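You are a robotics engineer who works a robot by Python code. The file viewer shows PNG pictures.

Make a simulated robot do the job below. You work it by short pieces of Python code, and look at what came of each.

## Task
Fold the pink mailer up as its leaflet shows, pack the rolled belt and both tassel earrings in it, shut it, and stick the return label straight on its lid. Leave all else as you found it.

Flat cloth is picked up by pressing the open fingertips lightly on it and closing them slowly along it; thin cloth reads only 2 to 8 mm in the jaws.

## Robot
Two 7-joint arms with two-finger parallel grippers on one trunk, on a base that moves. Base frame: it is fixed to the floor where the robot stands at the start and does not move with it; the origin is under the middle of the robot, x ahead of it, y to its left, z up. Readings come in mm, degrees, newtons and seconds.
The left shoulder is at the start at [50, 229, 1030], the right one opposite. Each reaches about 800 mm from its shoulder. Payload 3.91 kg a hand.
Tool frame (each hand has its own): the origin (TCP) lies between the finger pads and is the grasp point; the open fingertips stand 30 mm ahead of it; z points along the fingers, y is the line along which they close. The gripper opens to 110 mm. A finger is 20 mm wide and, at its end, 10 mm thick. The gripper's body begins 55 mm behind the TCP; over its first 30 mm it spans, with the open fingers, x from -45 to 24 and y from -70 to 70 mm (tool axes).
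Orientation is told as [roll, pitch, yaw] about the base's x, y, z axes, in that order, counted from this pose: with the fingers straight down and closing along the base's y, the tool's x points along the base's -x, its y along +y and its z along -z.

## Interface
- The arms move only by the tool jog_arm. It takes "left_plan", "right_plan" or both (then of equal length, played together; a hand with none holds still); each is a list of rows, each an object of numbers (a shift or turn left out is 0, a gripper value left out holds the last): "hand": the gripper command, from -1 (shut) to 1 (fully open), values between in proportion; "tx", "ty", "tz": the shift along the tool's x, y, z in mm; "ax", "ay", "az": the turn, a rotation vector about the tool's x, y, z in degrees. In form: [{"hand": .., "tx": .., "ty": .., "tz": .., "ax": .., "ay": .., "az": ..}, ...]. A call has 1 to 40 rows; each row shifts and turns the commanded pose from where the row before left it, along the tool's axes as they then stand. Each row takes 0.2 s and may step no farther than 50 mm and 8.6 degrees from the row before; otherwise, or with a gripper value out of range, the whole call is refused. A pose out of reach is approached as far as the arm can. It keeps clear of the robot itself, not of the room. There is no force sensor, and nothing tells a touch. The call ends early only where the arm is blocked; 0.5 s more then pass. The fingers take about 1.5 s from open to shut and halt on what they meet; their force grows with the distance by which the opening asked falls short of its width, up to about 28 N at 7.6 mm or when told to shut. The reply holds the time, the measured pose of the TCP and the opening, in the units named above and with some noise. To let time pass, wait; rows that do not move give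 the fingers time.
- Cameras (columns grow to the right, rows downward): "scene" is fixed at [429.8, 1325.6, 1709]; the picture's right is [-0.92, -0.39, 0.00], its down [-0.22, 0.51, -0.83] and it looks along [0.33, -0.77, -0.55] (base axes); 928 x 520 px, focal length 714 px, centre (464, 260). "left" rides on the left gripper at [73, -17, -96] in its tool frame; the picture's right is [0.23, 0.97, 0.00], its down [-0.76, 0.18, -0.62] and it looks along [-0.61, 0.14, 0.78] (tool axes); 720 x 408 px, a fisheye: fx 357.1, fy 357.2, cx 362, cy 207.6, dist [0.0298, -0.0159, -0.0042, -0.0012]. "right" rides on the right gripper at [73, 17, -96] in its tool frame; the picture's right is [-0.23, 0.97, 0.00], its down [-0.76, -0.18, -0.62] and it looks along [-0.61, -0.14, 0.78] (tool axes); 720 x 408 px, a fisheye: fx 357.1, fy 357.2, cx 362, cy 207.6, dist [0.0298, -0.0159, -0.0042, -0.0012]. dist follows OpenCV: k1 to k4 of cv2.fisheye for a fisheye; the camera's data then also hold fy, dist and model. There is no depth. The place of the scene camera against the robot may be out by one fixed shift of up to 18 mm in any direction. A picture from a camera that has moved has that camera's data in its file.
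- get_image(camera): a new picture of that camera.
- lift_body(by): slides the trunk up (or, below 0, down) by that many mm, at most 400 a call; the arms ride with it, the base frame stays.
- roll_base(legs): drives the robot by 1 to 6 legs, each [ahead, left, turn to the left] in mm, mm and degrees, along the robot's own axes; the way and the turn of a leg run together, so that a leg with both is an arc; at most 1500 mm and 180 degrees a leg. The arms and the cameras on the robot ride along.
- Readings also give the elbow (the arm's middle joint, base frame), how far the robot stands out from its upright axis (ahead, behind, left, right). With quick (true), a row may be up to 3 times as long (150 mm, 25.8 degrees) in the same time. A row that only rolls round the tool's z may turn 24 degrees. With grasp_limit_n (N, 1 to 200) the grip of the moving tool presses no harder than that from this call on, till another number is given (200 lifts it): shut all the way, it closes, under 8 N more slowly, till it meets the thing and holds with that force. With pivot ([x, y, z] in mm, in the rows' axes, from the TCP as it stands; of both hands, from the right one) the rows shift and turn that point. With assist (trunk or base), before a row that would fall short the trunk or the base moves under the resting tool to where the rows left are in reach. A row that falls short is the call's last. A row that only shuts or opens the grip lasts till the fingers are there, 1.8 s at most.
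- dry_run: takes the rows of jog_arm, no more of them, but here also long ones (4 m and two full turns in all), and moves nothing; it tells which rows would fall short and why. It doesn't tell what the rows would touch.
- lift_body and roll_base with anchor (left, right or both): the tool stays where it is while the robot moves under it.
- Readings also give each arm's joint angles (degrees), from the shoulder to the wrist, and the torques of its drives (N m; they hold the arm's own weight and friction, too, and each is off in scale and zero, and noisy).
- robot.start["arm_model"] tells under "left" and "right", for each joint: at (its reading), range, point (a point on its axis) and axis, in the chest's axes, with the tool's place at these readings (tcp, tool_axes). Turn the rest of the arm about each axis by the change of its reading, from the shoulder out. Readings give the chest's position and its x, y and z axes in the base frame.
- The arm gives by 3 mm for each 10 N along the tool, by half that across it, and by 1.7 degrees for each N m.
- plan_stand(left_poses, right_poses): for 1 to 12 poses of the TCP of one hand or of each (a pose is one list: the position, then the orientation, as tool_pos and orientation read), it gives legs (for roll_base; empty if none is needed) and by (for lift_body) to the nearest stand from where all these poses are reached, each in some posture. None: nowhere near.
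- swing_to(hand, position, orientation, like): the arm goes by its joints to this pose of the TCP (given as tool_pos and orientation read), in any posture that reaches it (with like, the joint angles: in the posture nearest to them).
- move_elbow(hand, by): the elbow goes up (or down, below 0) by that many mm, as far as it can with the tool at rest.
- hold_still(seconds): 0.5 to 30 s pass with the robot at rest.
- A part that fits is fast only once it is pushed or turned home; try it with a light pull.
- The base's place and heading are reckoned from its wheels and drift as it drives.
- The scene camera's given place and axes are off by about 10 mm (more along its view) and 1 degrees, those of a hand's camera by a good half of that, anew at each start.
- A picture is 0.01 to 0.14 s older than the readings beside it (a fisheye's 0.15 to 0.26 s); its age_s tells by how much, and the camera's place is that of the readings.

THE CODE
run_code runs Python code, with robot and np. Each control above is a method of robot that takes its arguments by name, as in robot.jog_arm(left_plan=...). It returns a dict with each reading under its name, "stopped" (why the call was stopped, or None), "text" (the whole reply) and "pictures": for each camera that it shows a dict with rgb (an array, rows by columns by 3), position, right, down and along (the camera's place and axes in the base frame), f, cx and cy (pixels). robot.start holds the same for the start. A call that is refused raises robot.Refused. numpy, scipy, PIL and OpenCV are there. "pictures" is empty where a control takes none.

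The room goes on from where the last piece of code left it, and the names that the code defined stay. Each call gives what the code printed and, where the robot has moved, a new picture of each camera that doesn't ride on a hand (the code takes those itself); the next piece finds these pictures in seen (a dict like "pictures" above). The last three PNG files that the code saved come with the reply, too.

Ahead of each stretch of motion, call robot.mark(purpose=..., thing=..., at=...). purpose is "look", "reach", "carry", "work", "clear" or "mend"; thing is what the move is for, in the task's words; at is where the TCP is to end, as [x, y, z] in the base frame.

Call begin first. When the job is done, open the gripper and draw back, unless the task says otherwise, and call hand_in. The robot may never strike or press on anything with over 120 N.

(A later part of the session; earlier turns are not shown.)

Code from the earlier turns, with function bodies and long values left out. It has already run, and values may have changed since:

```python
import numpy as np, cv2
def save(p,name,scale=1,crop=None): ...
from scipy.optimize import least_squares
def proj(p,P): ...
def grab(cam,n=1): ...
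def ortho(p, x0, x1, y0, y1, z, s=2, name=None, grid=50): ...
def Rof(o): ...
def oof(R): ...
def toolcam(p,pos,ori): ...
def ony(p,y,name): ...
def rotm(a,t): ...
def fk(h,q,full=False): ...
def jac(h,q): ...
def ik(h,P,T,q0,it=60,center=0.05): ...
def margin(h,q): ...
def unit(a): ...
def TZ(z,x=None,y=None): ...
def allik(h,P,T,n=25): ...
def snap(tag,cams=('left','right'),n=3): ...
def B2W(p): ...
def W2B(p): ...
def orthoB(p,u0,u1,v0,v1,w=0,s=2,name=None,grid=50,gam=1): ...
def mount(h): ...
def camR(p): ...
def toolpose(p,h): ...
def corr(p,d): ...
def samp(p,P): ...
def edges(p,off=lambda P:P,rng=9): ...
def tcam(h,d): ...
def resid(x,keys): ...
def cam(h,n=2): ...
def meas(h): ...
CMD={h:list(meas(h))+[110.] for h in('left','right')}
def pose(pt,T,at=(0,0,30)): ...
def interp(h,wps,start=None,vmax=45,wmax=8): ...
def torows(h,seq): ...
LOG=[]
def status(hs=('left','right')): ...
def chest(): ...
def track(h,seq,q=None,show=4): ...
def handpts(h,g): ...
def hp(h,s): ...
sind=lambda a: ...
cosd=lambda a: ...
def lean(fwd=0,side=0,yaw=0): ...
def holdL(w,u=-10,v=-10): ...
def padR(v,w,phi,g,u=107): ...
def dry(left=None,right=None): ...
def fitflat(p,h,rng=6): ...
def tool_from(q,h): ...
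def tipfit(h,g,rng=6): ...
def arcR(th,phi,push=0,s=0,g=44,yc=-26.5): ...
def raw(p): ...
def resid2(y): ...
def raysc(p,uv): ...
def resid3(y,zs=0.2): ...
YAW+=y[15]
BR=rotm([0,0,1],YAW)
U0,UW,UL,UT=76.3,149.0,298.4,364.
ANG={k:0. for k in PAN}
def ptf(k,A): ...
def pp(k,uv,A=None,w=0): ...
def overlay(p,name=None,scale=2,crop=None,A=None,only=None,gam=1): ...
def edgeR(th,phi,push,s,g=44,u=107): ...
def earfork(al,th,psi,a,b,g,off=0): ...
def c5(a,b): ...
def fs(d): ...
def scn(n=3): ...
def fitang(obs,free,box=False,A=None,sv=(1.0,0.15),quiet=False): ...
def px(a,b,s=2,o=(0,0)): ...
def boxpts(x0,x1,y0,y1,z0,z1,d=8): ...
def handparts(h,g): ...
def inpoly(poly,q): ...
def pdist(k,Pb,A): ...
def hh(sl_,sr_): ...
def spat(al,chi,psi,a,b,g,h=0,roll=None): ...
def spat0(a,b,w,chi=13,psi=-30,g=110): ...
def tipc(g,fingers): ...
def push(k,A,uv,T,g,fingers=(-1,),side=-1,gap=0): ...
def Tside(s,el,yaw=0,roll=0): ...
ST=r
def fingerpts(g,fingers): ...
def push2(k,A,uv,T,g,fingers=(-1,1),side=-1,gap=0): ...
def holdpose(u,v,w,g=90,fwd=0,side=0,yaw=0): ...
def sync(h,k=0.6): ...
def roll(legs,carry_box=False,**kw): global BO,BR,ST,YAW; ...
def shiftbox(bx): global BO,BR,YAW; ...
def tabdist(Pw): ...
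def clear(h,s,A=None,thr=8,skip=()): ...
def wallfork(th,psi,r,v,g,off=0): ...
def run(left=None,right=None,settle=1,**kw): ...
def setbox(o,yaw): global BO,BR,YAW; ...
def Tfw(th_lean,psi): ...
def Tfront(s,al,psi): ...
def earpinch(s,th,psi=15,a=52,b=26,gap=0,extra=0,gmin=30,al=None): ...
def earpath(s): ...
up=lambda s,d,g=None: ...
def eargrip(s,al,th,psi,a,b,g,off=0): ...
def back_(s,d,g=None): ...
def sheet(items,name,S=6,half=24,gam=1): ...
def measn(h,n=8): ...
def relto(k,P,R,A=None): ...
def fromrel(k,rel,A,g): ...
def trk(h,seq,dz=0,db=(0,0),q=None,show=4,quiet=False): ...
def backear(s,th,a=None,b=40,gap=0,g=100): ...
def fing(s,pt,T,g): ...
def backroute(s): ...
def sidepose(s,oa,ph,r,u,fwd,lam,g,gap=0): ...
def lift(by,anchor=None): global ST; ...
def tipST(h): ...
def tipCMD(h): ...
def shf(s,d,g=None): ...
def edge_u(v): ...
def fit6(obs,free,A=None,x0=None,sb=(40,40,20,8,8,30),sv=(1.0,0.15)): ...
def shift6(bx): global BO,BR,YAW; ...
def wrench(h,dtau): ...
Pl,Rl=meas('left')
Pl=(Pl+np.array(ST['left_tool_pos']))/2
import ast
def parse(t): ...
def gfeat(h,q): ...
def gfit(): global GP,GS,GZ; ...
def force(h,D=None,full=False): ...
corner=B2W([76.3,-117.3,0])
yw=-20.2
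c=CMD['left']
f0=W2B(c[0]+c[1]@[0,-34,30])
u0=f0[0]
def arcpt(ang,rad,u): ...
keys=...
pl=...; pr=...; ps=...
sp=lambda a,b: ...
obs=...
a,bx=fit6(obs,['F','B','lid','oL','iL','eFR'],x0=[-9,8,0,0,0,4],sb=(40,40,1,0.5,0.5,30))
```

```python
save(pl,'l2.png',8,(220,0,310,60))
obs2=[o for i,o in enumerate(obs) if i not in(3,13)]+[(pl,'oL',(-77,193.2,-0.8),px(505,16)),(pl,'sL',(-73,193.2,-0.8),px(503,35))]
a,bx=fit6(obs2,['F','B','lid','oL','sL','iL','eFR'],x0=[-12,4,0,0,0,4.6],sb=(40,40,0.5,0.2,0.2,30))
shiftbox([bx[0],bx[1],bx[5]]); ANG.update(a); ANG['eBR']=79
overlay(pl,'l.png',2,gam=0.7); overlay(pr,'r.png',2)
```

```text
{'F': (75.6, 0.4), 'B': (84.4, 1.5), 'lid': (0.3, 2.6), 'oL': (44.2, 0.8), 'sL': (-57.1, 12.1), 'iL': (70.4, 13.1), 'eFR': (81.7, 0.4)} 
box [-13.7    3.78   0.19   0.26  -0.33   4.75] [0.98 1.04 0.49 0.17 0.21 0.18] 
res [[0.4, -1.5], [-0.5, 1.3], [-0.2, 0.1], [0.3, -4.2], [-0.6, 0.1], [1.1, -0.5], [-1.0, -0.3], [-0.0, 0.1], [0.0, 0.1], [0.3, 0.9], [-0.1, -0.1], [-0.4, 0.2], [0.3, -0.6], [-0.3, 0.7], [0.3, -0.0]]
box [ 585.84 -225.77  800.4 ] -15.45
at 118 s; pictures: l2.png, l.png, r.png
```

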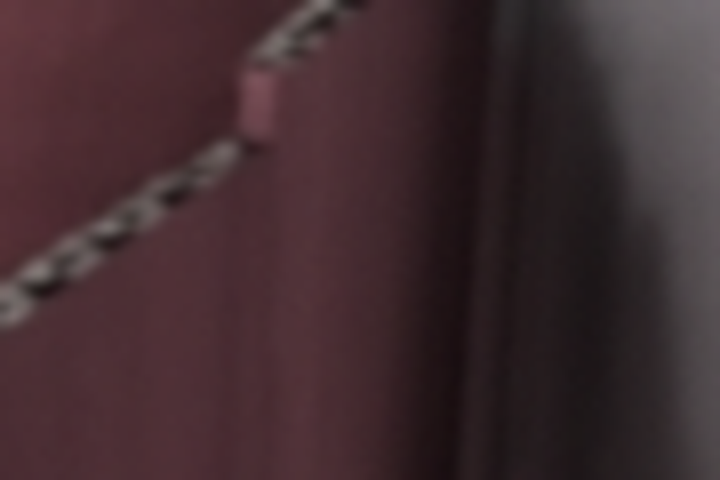

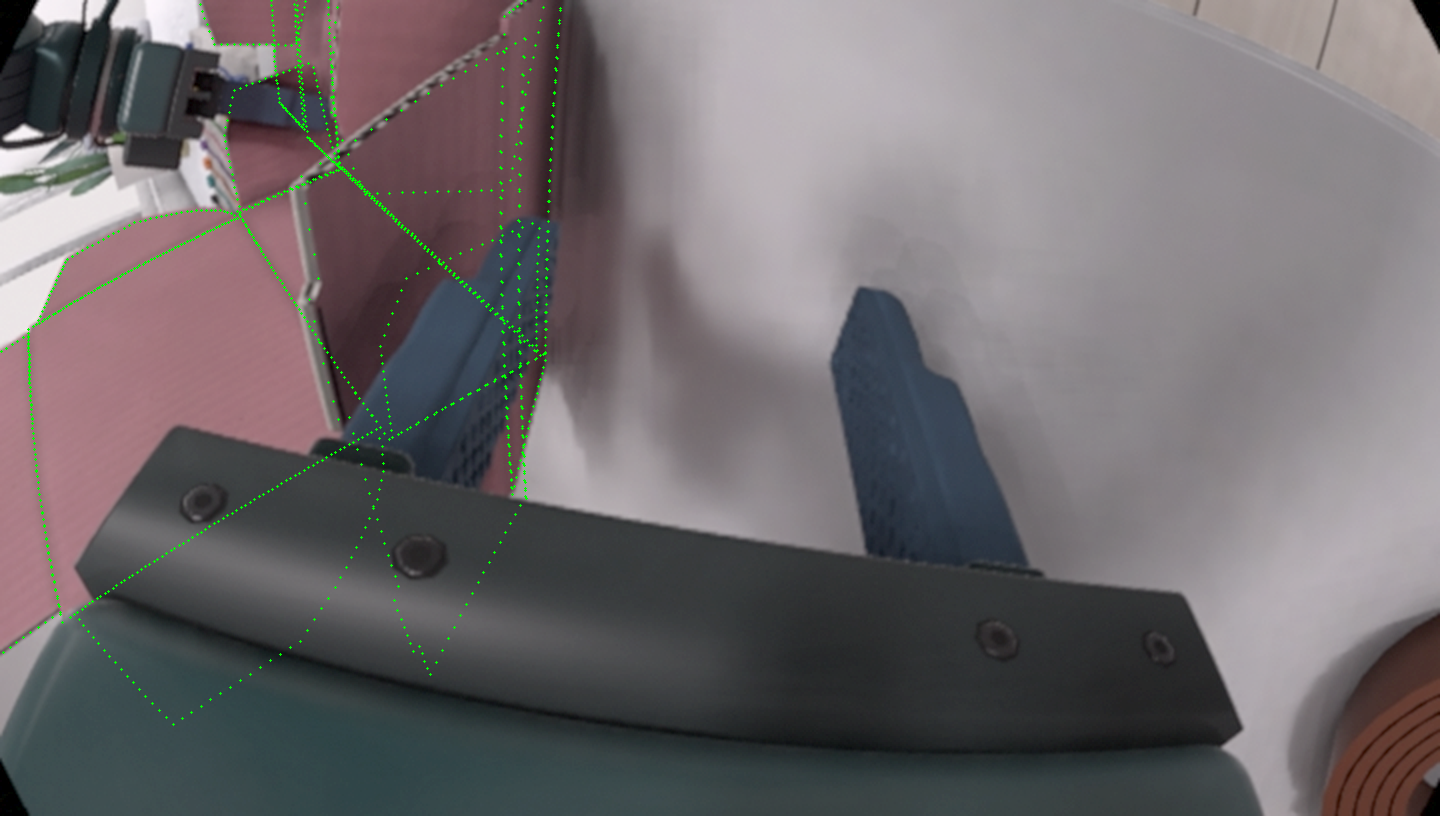

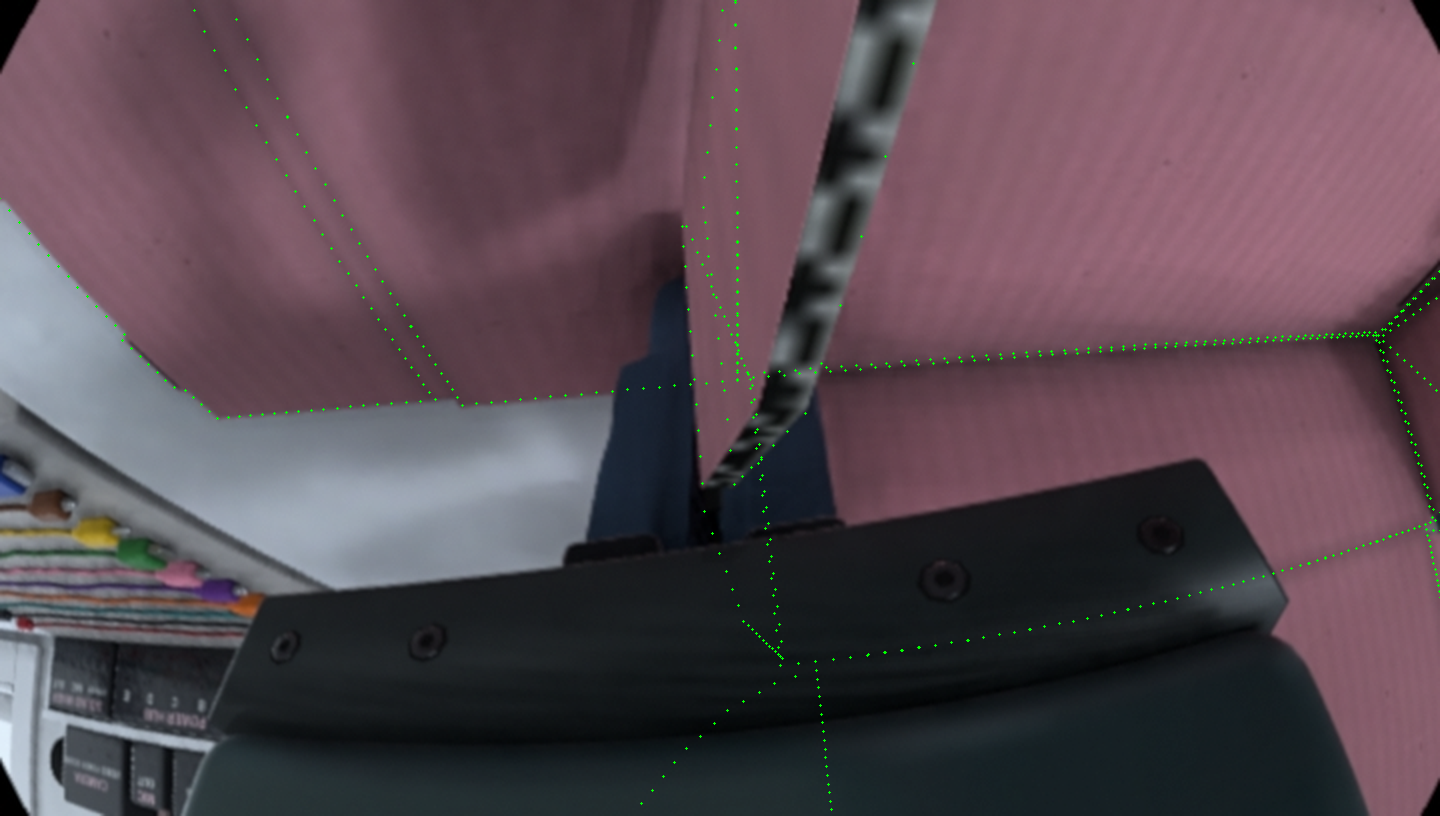

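```python
def gfit2():
    global GP,GZ,GS
    S=[]
    for i,t in enumerate(LOG):
        D=parse(t)
        for h in('left','right'):
            if h+'_joint angles' in D and np.linalg.norm(force(h,D)[0]-([0,0,2.5] if h=='left' else 0))<6: S.append((h,i,gfeat(h,D[h+'_joint angles']),np.array(D[h+'_joint torques'])))
    sg=np.array([.5,.5,.4,.35,.12,.15,.08])
    def f(z):
        r=[(X@z[:8]*(1+z[22+(h=='right')*7:29+(h=='right')*7])+z[8+(h=='right')*7:15+(h=='right')*7]-y)/sg for h,i,X,y in S]
        return np.r_[np.concatenate(r),z[8:22]/np.r_[sg,sg]*1.5,z[22:]/0.04,z[:8]/5]
    z=least_squares(f,np.r_[GP,np.zeros(28)],loss='soft_l1').x
    GP=z[:8]; GZ={'left':z[8:15],'right':z[15:22]}; GS={'left':z[22:29],'right':z[29:36]}; return len(S)
print(gfit2(),GP.round(2))
for i,t in list(enumerate(LOG))[-9:]: D=parse(t); print(i,'L',*force('left',D),'R',*force('right',D))
best=min(((sum(np.sum((proj(pl,B2W(pp(o[1],o[2][:2],dict(ANG,oL=oa,sL=ph/2,iL=ph/2),-0.8)))-o[3])**2) for o in obs2 if o[0] is pl and o[1] in('iL','sL') ),oa,ph) for oa in np.arange(30,50,.5) for ph in np.arange(0,40,1.)))
print(best); ANG.update(oL=float(best[1]),sL=best[2]/2,iL=best[2]/2,lid=0.0)
Tn=lean(7,-33)
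def nud(F_,gap=0): return push2('F',{'F':F_},(-U0-52,92),Tn,60,(-1,),gap=gap)
c=CMD['left']; print(W2B(c[0]+c[1]@[0,-34,30]))
T1=lean(3,-40); A0=sidepose(1,ANG['oL'],ANG['sL']*2,48,0,3,40,60,gap=9)
print('A0',W2B(A0[0]+A0[1]@[0,-34,30]))
keysN=[fing(1,(-104,190,60),lean(7,-39),60),fing(1,(-114,130,54),Tn,60),nud(75.6,8),(*nud(82),2),(*nud(89),2),(*nud(79,3),2),nud(75,10),fing(1,(-110,175,62),lean(6,-37),60),fing(1,(-92,222,76),T1,60),shf(A0,(-45,4,-3)),A0]
aN=interp('left',keysN)
for s in aN: print(W2B(s[0]+s[1]@[0,-34,30]).round(),clear('left',s,thr=10))
print(trk('left',aN,show=5)); dry(left=aN)
```

```text
33 [ 1.62  3.11  0.28  0.93  0.03 -0.    0.03 -0.  ]
24 L [-0.2 -0.9 -0.3] [0.14 0.02 0.07] R [  2.5   7.  -15.4] [-0.19 -0.81 -0.45]
25 L [ 1.1 -0.8  2.6] [ 0.03  0.35 -0.03] R [  0.7   5.6 -15.8] [-0.24 -0.82 -0.48]
26 L [ 0.8 -0.1  0.5] [ 0.03  0.14 -0.03] R [ -0.3   4.7 -15.2] [-0.12 -0.93 -0.41]
27 L [ 0.8 -1.3 -1.5] [ 0.11 -0.08  0.14] R [  3.8   6.7 -18. ] [-0.28 -0.4  -0.33]
28 L [-1.4  0.7  1.2] [-0.24 -0.24  0.04] R [  2.9   4.8 -17.1] [-0.19 -0.57 -0.17]
29 L [-0.9  1.8  3.5] [-0.06 -0.15  0.1 ] R [  3.2   4.6 -17.5] [-0.04 -0.45 -0.05]
30 L [-1.   1.2  1.5] [-0.14  0.1  -0.19] R [  1.8   4.4 -16. ] [-0.15 -0.64 -0.15]
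31 L [ 5.9 -6.   2.8] [ 0.12  0.53 -0.04] R [ -6.    8.  -15.5] [-0.21 -0.62  0.71]
32 L [-1.   0.4  1.6] [ 0.28 -0.1   0.18] R [ -1.3   2.7 -15.5] [-0.28  0.02  0.43]
(np.float64(124.95152310675304), np.float64(44.0), np.float64(9.0))
[-35.83 207.38  62.68]
A0 [  0.   219.24  82.99]
[-70. 199.  61.] f-/iL 3
[-104.  190.   60.] 
[-109.  160.   57.] 
[-114.  130.   54.] body/iL 6
[-111.   92.   44.] f-/F 9, f+/table 7, body/iL 9
[-103.   92.   46.] f-/F 1, f-/eFL 6, f+/table 8, body/iL 10
[-96.  92.  49.] f-/F -1, f-/eFL 6, body/iL 10
[-92.  92.  50.] f-/F -0, f-/eFL 7, f+/oL 7, body/iL 6
[-89.  92.  51.] f-/F -1, f-/eFL 7, f+/oL 4, body/iL 3
[-96.  92.  49.] f-/F -1, f-/eFL 6, f+/oL 10, body/iL 10
[-102.   92.   47.] f-/F -0, f-/eFL 5, f+/table 9
[-114.   92.   43.] f+/table 6, body/iL 9
[-112.  133.   52.] body/iL 4
[-110.  175.   62.] 
[-101.  198.   69.] 
[-92. 222.  76.] 
[-68. 223.  78.] 
[-45. 223.  80.] 
[-22. 221.  81.] f-/iL 10
[  0. 219.  83.] f-/iL 9
0 [ 24.  55. -45.  87. 100. -61.   1.] err 0.0 marg 54
5 [ 20.  48. -49. 106.  70. -58.  33.] err 0.0 marg 38
10 [ 21.  48. -50. 106.  70. -57.  33.] err 0.0 marg 38
15 [ 14.  54. -29.  91.  95. -72.   4.] err 0.0 marg 43
19 [ 33.  41. -33.  70.  90. -80.   0.] err 0.0 marg 35
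((0, 35), array([ 32.59,  41.02, -33.41,  69.62,  89.7 , -80.38,   0.38]))
every row is in reach
at 118 s; pictures: scene
```

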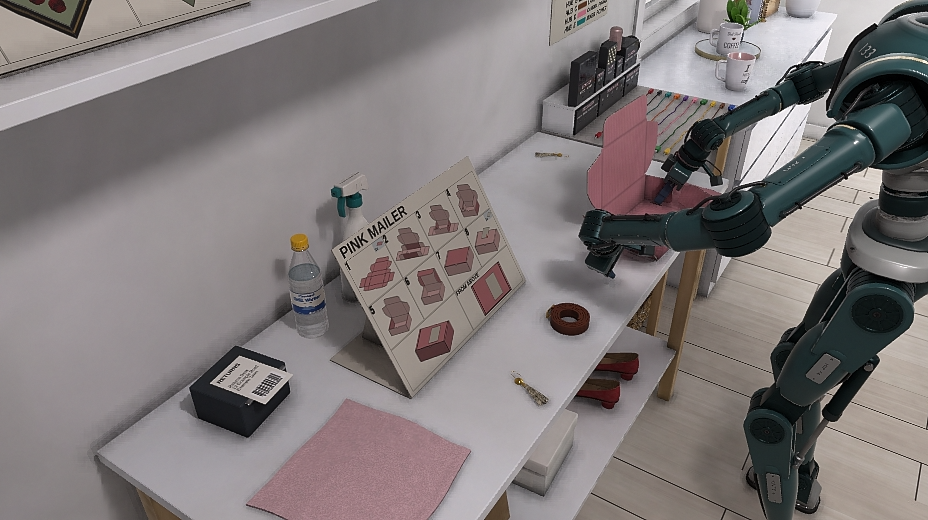

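```python
RK=[(52,16,55,0,2,37),(62,26,54,0,1,32),(72,36,53.5,0,0,27),(81,46,53,0,0,23),(87,58,52,0,0,21),(88.5,74,51.5,0,0,20),(89,90,51,0,0,20)]
A0=sidepose(1,44,9,55,0,3,40,60,gap=7)
a=interp('left',[(*shf(A0,(-16,2,-9)),1),(*A0,1)]+[(*sidepose(1,*k,60),2) for k in RK])
for s in a[:3]: print(W2B(s[0]+s[1]@[0,-34,30]).round(),clear('left',s,thr=10))
for k in RK: s=sidepose(1,*k,60); print(k[:2],W2B(s[0]+s[1]@[0,-34,30]).round(),W2B(s[0]+s[1]@[0,30,30]).round(),clear('left',s,dict(oL=k[0],sL=k[1]/2,iL=k[1]/2,eFL=90,eBL=90),thr=10),hh(s,CMD['right']))
if dry(left=a):
    robot.mark(purpose='work',thing='pink mailer: left inner wall',at=[float(x) for x in a[-1][0]])
    run(left=a,settle=2); ANG.update(oL=89,sL=45,iL=45,eBL=90,eFL=90); status(['right']); print(force('left'),force('right'),tipST('left'),tipCMD('left'))
    pl=cam('left');pr=cam('right'); overlay(pl,'l.png',2,gam=0.8); overlay(pr,'r.png',2); ps=scn(); overlay(ps,'s.png',6,(565,90,745,290))
```

```text
[-16. 224.  81.] 
[  0. 222.  90.] f-/iL 8
[  0. 209. 100.] f-/iL 1
(52, 16) [ -0. 195. 111.] [ -0. 246.  72.] f-/iL -0 247
(62, 26) [  0. 163. 124.] [ -0. 218.  90.] f-/iL -1 216
(72, 36) [ -0. 130. 127.] [ -0. 187.  98.] f-/iL -1 183
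(81, 46) [  0. 101. 122.] [  0. 160.  97.] f-/iL -1 153
(87, 58) [ -0.  80. 110.] [  0. 140.  87.] f-/iL 0 131
(88.5, 74) [-0. 70. 95.] [ -0. 130.  73.] f-/iL 1, f+/oL 7, f+/sL 7 120
(89, 90) [ 0. 66. 81.] [ -0. 126.  59.] f-/iL 1, f+/eBL 8, f+/oL 4, f+/sL 8 116
every row is in reach
TEXT: ["left joints allow a turn about the tool's z of: [210.0, -130.0]"]
t 122.1
left tip [ 1.19 99.64 71.67] dev [1.03 1.76 2.19] rot [-0.14 -0.28  0.14] open 59.2 q [ 69.  36. -92.  86.  89. -60.  42.] tq [10.03, 0.04, 5.88, 2.13, 0.39, 0.35, 0.08]
right tip [  38.64 -124.18    5.65] dev [ 3.87 -2.75  6.81] rot [ 0.37 -0.87 -0.99] open 2.5 q [ 49.  33. -82.  92.  34. -64.  63.] tq [2.94, -0.38, -0.63, 2.12, 1.11, 0.01, -0.48]
(array([ 1.4, -2.3, -2.7]), array([0.17, 0.1 , 0.01])) (array([ -3.4,   2.6, -15.3]), array([-0.18, -0.4 ,  0.4 ])) [-0.9  99.19 73.25] [-0.   97.94 69.46]
at 122 s; pictures: scene, l.png, r.png, s.png
```

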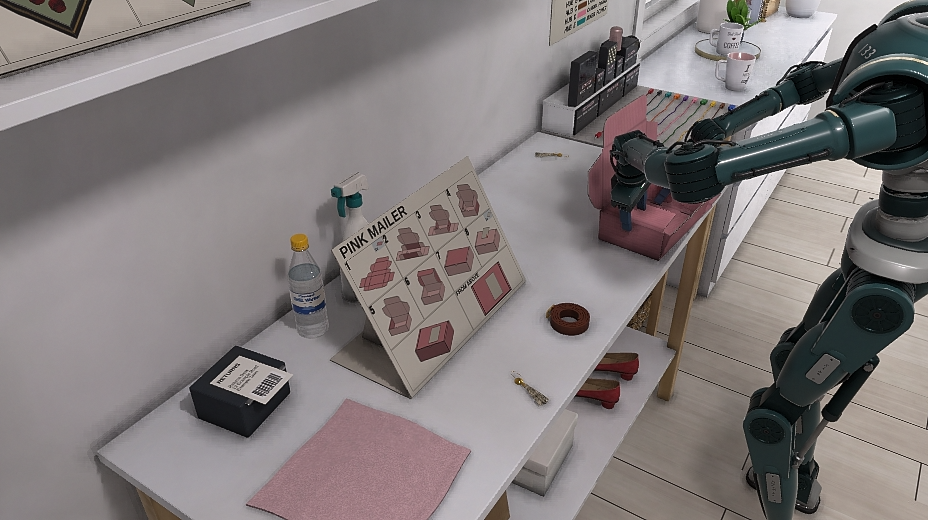

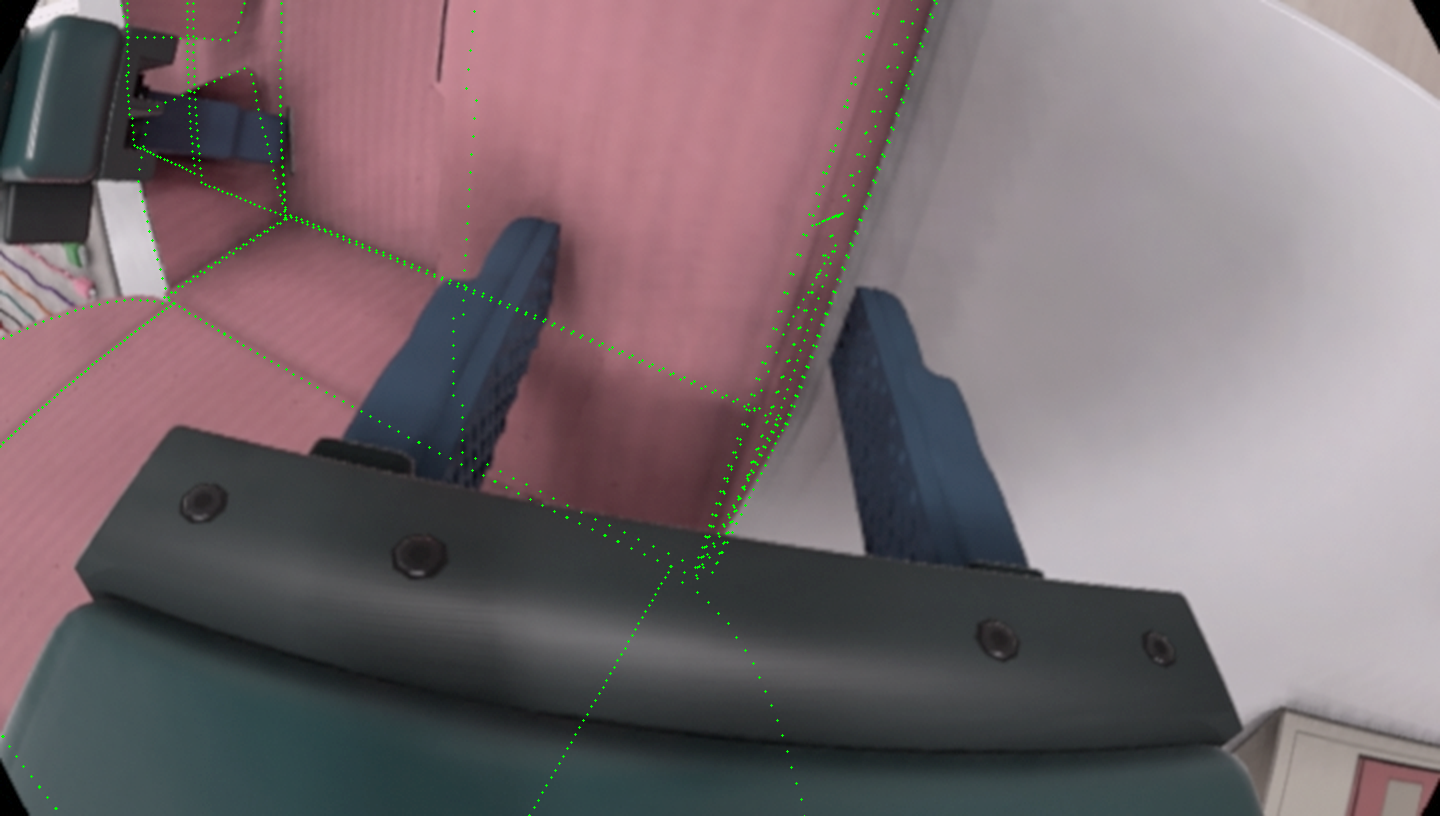

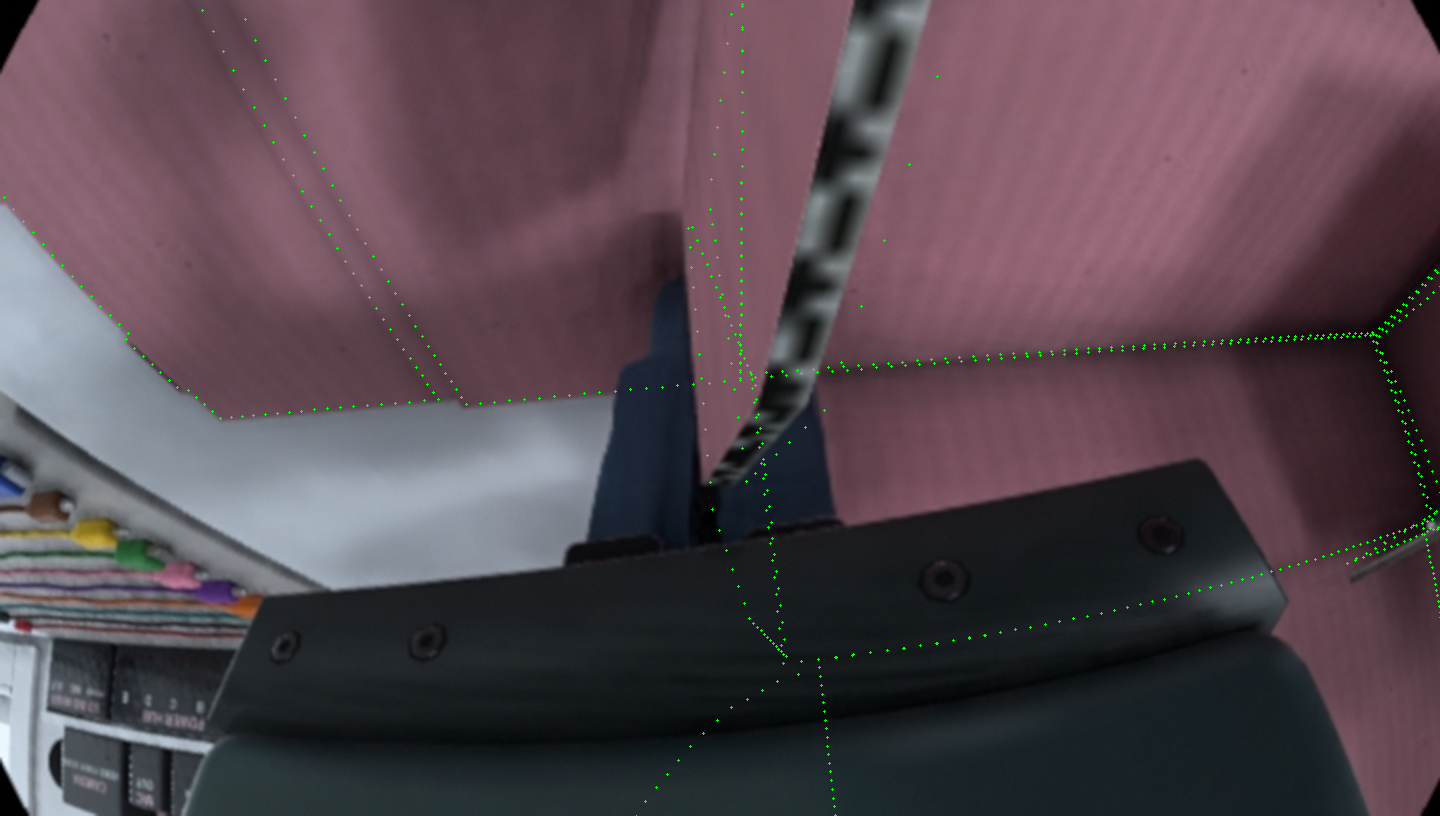

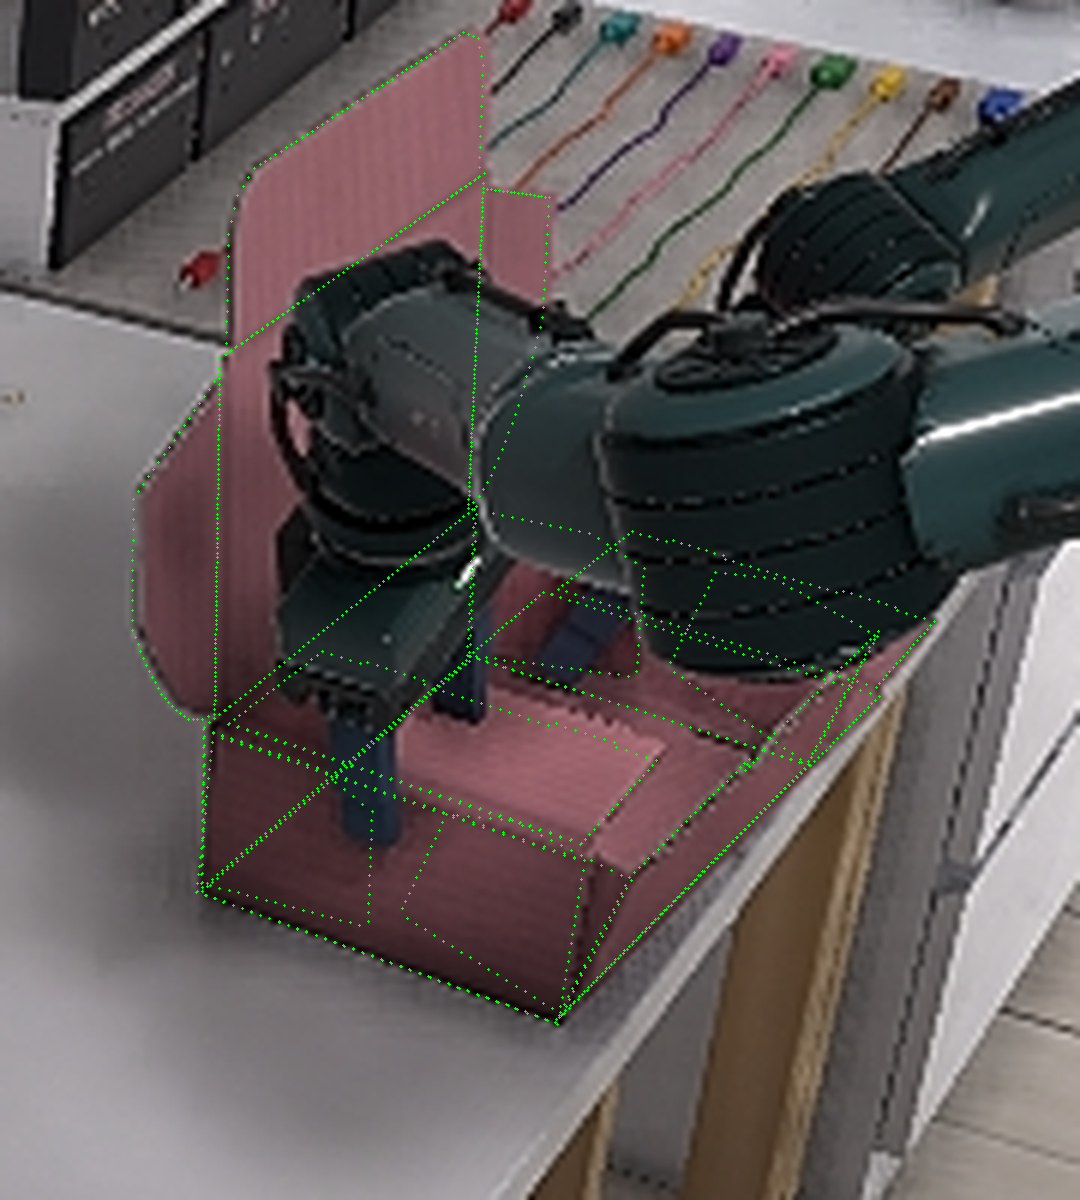

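```python
CMD['left'][0]=CMD['left'][0]+BR@[0,1,1.8]
def rollpose(s,oa,ph,r,lam,allow,u=0,fwd=0):
    g=50
    for i in range(4):
        P,R,_=sidepose(s,oa,ph,r,u,fwd,lam,g); q=W2B(P+R@[0,s*g/2,30])
        want=120.1+(q[2]+0.8)/np.tan(np.radians(oa))+2.0+allow; g+=(want-s*q[1])/cosd(lam)
    return sidepose(s,oa,ph,r,u,fwd,lam,g)
RK2=[(90.5,103,46.5,18,4),(90.5,118,46,14,3),(90.5,133,47,10,2),(90.3,147,49,6,1),(90,160,51,3,0.5)]
for k in RK2:
    s=rollpose(1,*k); print(k[:2],round(s[2],1),W2B(s[0]+s[1]@[0,-s[2]/2,30]).round(),W2B(s[0]+s[1]@[0,s[2]/2,30]).round(),clear('left',s,dict(oL=k[0],sL=k[1]/2,iL=k[1]/2),thr=10),hh(s,CMD['right']))
a=interp('left',[(*rollpose(1,*k),2) for k in RK2])
if dry(left=a):
    robot.mark(purpose='work',thing='pink mailer: left inner wall',at=[float(x) for x in a[-1][0]])
    run(left=a,settle=2); ANG.update(oL=90,sL=80,iL=80); status(['right']); print(force('left'),force('right'),tipST('left'),tipCMD('left'))
    pl=cam('left');pr=cam('right'); overlay(pl,'l.png',2,gam=0.8); overlay(pr,'r.png',2,gam=0.8); ps=scn(); overlay(ps,'s.png',6,(565,90,745,290))
```

```text
(90.5, 103) 56.4 [ 0. 72. 68.] [  0. 126.  51.] f-/iL 1, f+/eFL 9, f+/eBL 7, f+/oL 5 119
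(90.5, 118) 51.1 [-0. 75. 57.] [ -0. 125.  44.] f-/iL 1, f+/eFL 7, f+/eBL 6, f+/oL 4 116
(90.5, 133) 44.6 [-0. 80. 46.] [ -0. 124.  38.] f-/iL 1, f+/eFL 6, f+/eBL 5, f+/oL 3, f+/sL 10 108
(90.3, 147) 36.7 [-0. 86. 35.] [ -0. 123.  32.] f-/iL 1, f+/eFL 5, f+/eBL 5, f+/oL 2, f+/sL 7 102
(90, 160) 27.8 [-0. 95. 27.] [ -0. 123.  26.] f-/iL 1, f+/eFL 4, f+/eBL 4, f+/oL 1, f+/sL 4 101
every row is in reach
TEXT: ["left joints allow a turn about the tool's z of: [220.0, -120.0]"]
t 124.6
left tip [ 1.35 99.96 52.98] dev [ 1.08 -7.61 26.35] rot [-2.24 -0.54 -0.39] open 40.3 q [ 72.  28. -98.  83.  78. -68.  52.] tq [-6.49, 3.71, -8.46, -5.5, -2.64, 0.1, 0.19]
right tip [  36.85 -123.9     5.03] dev [ 2.04 -2.51  6.17] rot [ 0.47 -0.95 -1.03] open 2.5 q [ 49.  32. -82.  92.  34. -64.  62.] tq [3.13, 0.42, -0.9, 3.45, 1.61, -0.74, -0.52]
(array([ 11.7,  -0.4, -57. ]), array([ 0.66, -0.14,  0.17])) (array([-9.6, -0.8, -8.6]), array([-0.15, -0.32,  0.46])) [ 0.07 98.96 54.23] [ -0.   108.74  26.54]
at 125 s; pictures: scene, l.png, r.png, s.png
```

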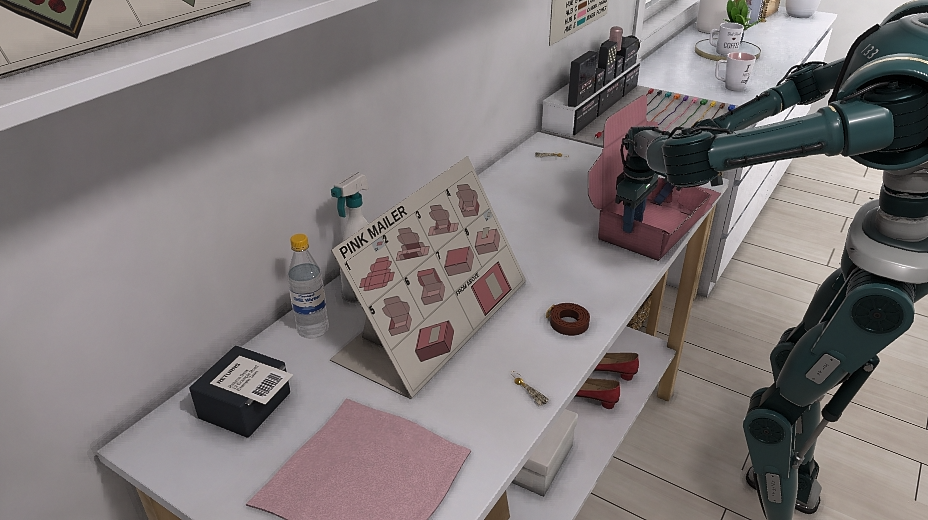

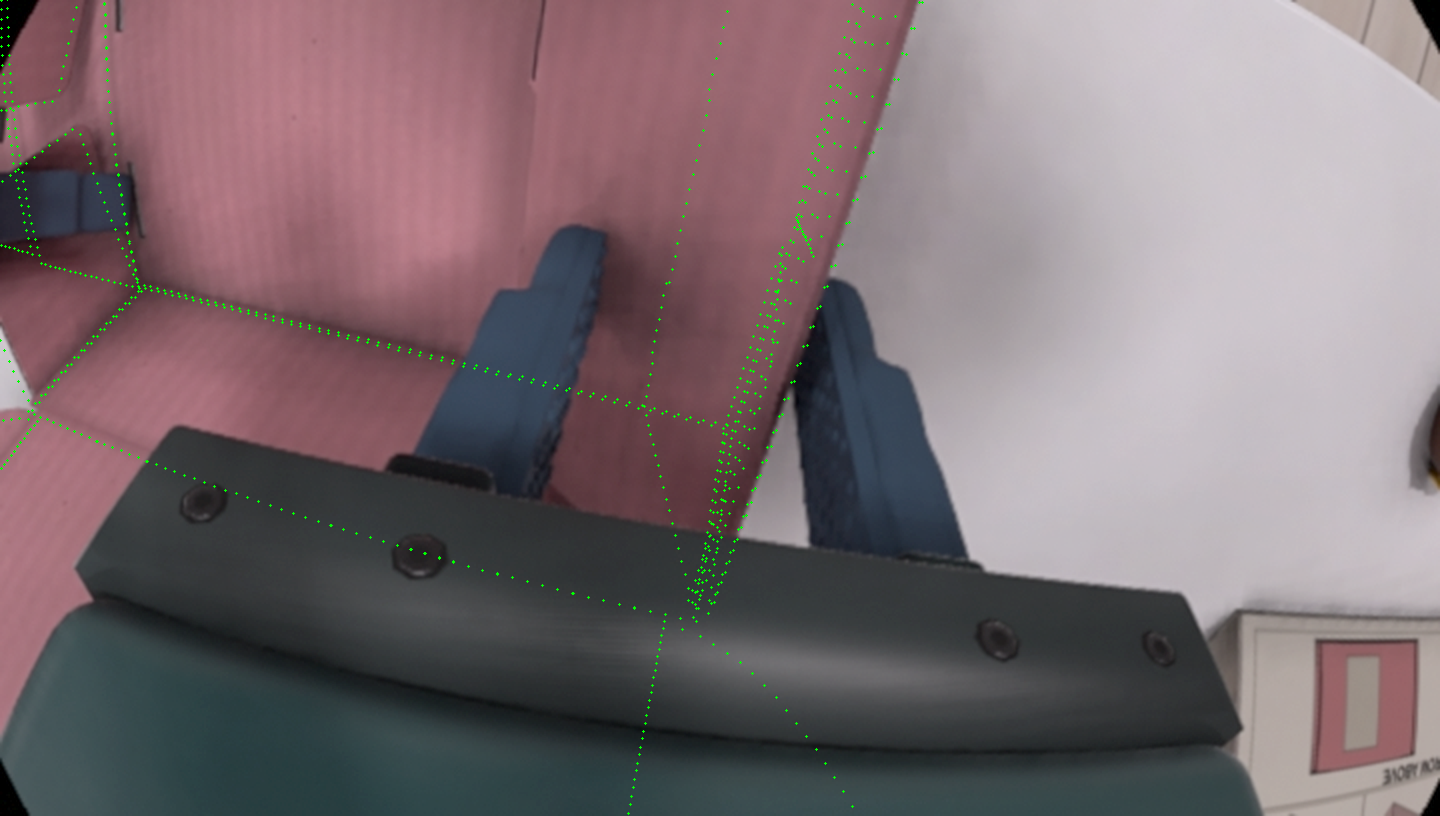

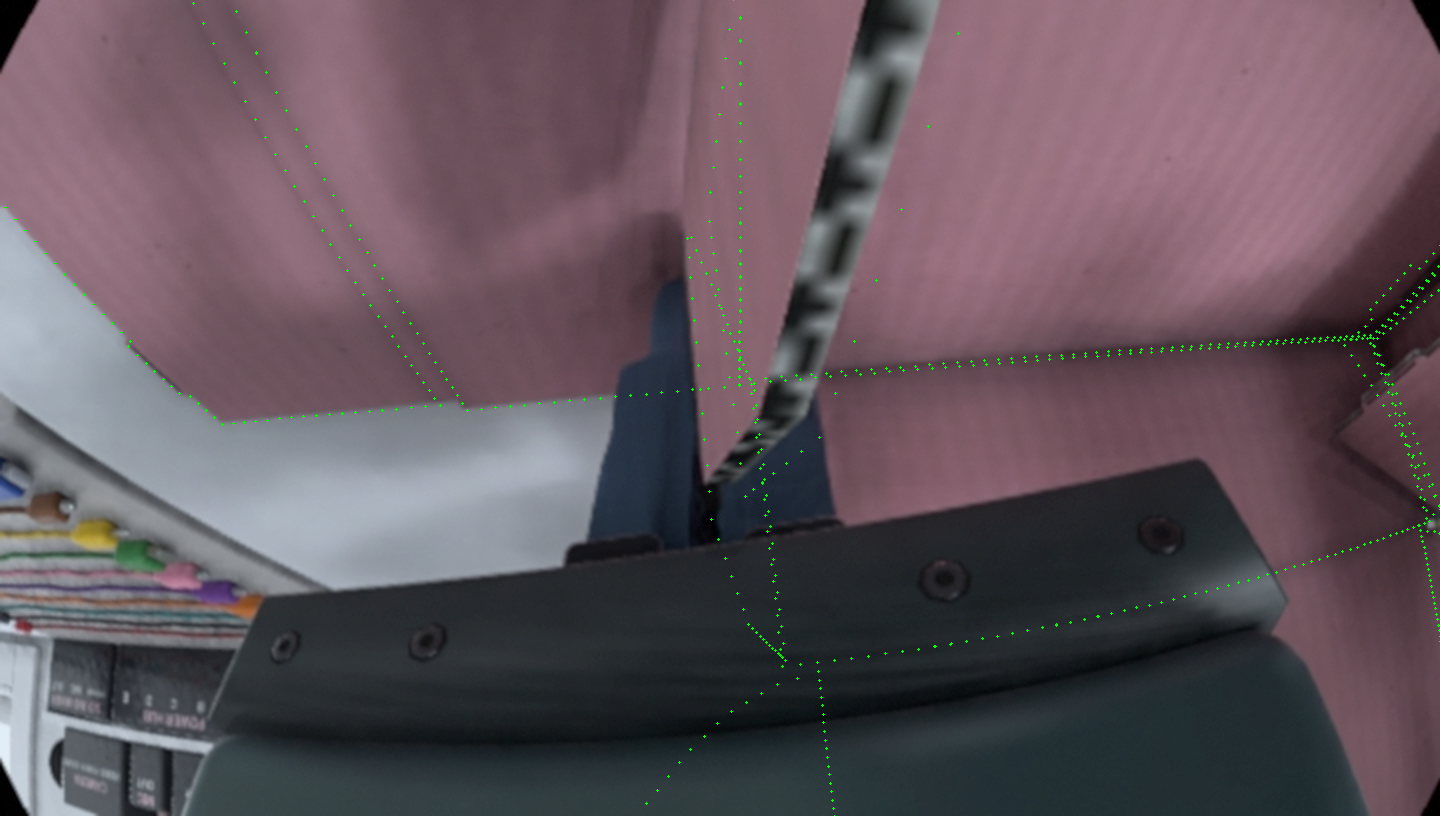

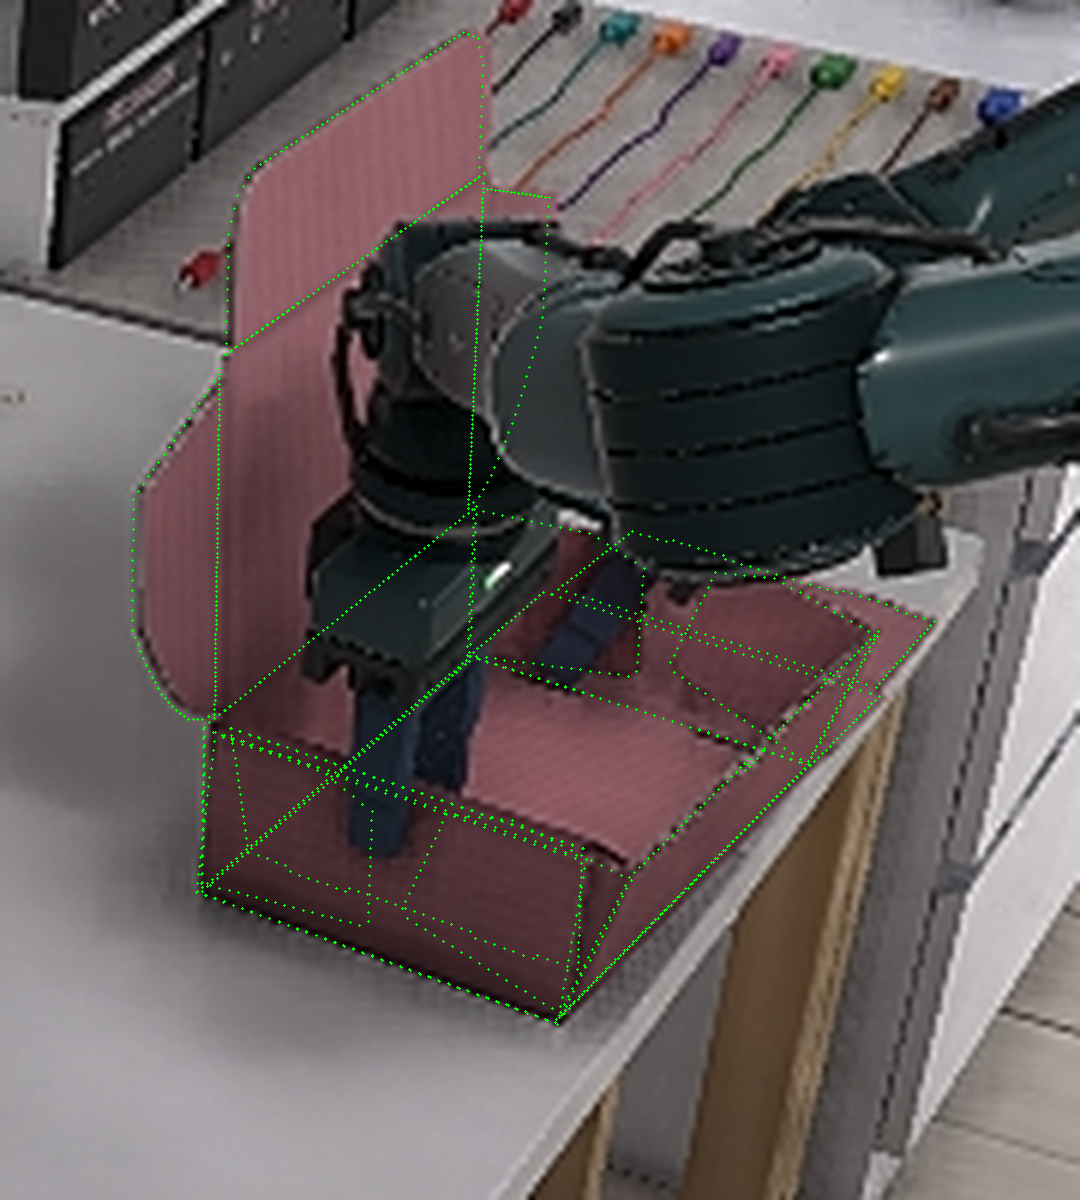

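```python
obs=[(pl,'iL',(-28,274,-0.8),px(533,84)),(pl,'base',(76.3,-117.3),px(138,288)),(pl,'base',(24,-113.5),px(131,163)),(pl,'base',(56,-113.5),px(143,237)),(pl,'B',(149,-117.3),px(37,393)),
(pr,'iL',(70.5,271.2,-0.8),px(1338,437)),(pr,'iL',(52,274,-0.8),px(1361,402)),(pr,'iR',(70.5,-271.2),px(219,419)),(pr,'oR',(77,-193.2),px(461,406)),(pr,'eFR',(-143,-166,-0.8),px(788,402)),(pr,'eFR',(-130,-189.4,-0.8),px(722,480))]
a,bx=fit6(obs,['F','oL','iL','eFR'],A=dict(ANG,sL=55,iL=60),sb=(2,2,0.5,0.3,0.3,1))
A2=dict(ANG,sL=55); A2.update(a)
Pl,Rl=meas('left'); print('tips',W2B(Pl+Rl@[0,-20,30]),W2B(Pl+Rl@[0,20,30]))
rel=relto('iL',Pl,Rl,A2); print(rel[0]+rel[1]@[0,-20,30])
for F_ in(76,80,83):
    for e in(90,100,110,120,130): 
        q=pp('eFL',(-143,166),dict(A2,F=F_,eFL=e),-0.8); R_,t_=ptf('iL',A2); print(F_,e,q.round(1),'in iL',((q-t_)@R_).round(1))
overlay(pl,'l.png',2,A=A2,gam=0.8,only=['iL','sL','oL']); save(ps,'s.png',14,(620,195,700,270)); save(pr,'r.png',6,(600,130,720,330))
```

```text
{'F': (75.2, 0.4), 'oL': (86.4, 1.0), 'iL': (69.6, 0.8), 'eFR': (81.3, 0.4)} 
box [-1.72 -0.61 -0.33  0.07 -0.19  0.14] [1.02 0.92 0.6  0.22 0.23 0.18] 
res [[0.2, -0.0], [3.8, -2.2], [-0.4, -0.9], [-0.3, 1.1], [-3.3, 6.2], [-2.8, -0.4], [0.7, 0.6], [-0.5, 0.1], [1.1, -0.5], [-0.1, 0.0], [0.1, 0.1]]
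tips [ 1.02 80.15 53.57] [  1.34 120.01  50.29]
[  1.02 245.09  -1.82]
76 90 [-45.2 117.3  75.7] in iL [-45.2 201.8  -1.6]
76 100 [-45.9 108.8  75.5] in iL [-45.9 209.2  -5.8]
76 110 [-48.  100.6  75. ] in iL [-48.  216.5  -9.6]
76 120 [-51.5  93.   74.1] in iL [-51.5 223.5 -12.8]
76 130 [-56.2  86.   72.9] in iL [-56.2 230.1 -15.4]
80 90 [-39.9 117.3  73.3] in iL [-39.9 203.1   0.4]
80 100 [-40.7 108.8  73.2] in iL [-40.7 210.4  -3.9]
80 110 [-42.8 100.6  72.8] in iL [-42.8 217.6  -7.8]
80 120 [-46.3  93.   72.2] in iL [-46.3 224.5 -11.2]
80 130 [-51.1  86.   71.4] in iL [-51.1 230.9 -14.1]
83 90 [-36.1 117.3  71.3] in iL [-36.1 204.1   2.1]
83 100 [-36.8 108.8  71.2] in iL [-36.8 211.4  -2.2]
83 110 [-39.  100.6  71. ] in iL [-39.  218.6  -6.2]
83 120 [-42.6  93.   70.5] in iL [-42.6 225.4  -9.8]
83 130 [-47.4  86.   69.9] in iL [-47.4 231.6 -12.8]
at 125 s; pictures: l.png, s.png, r.png
```

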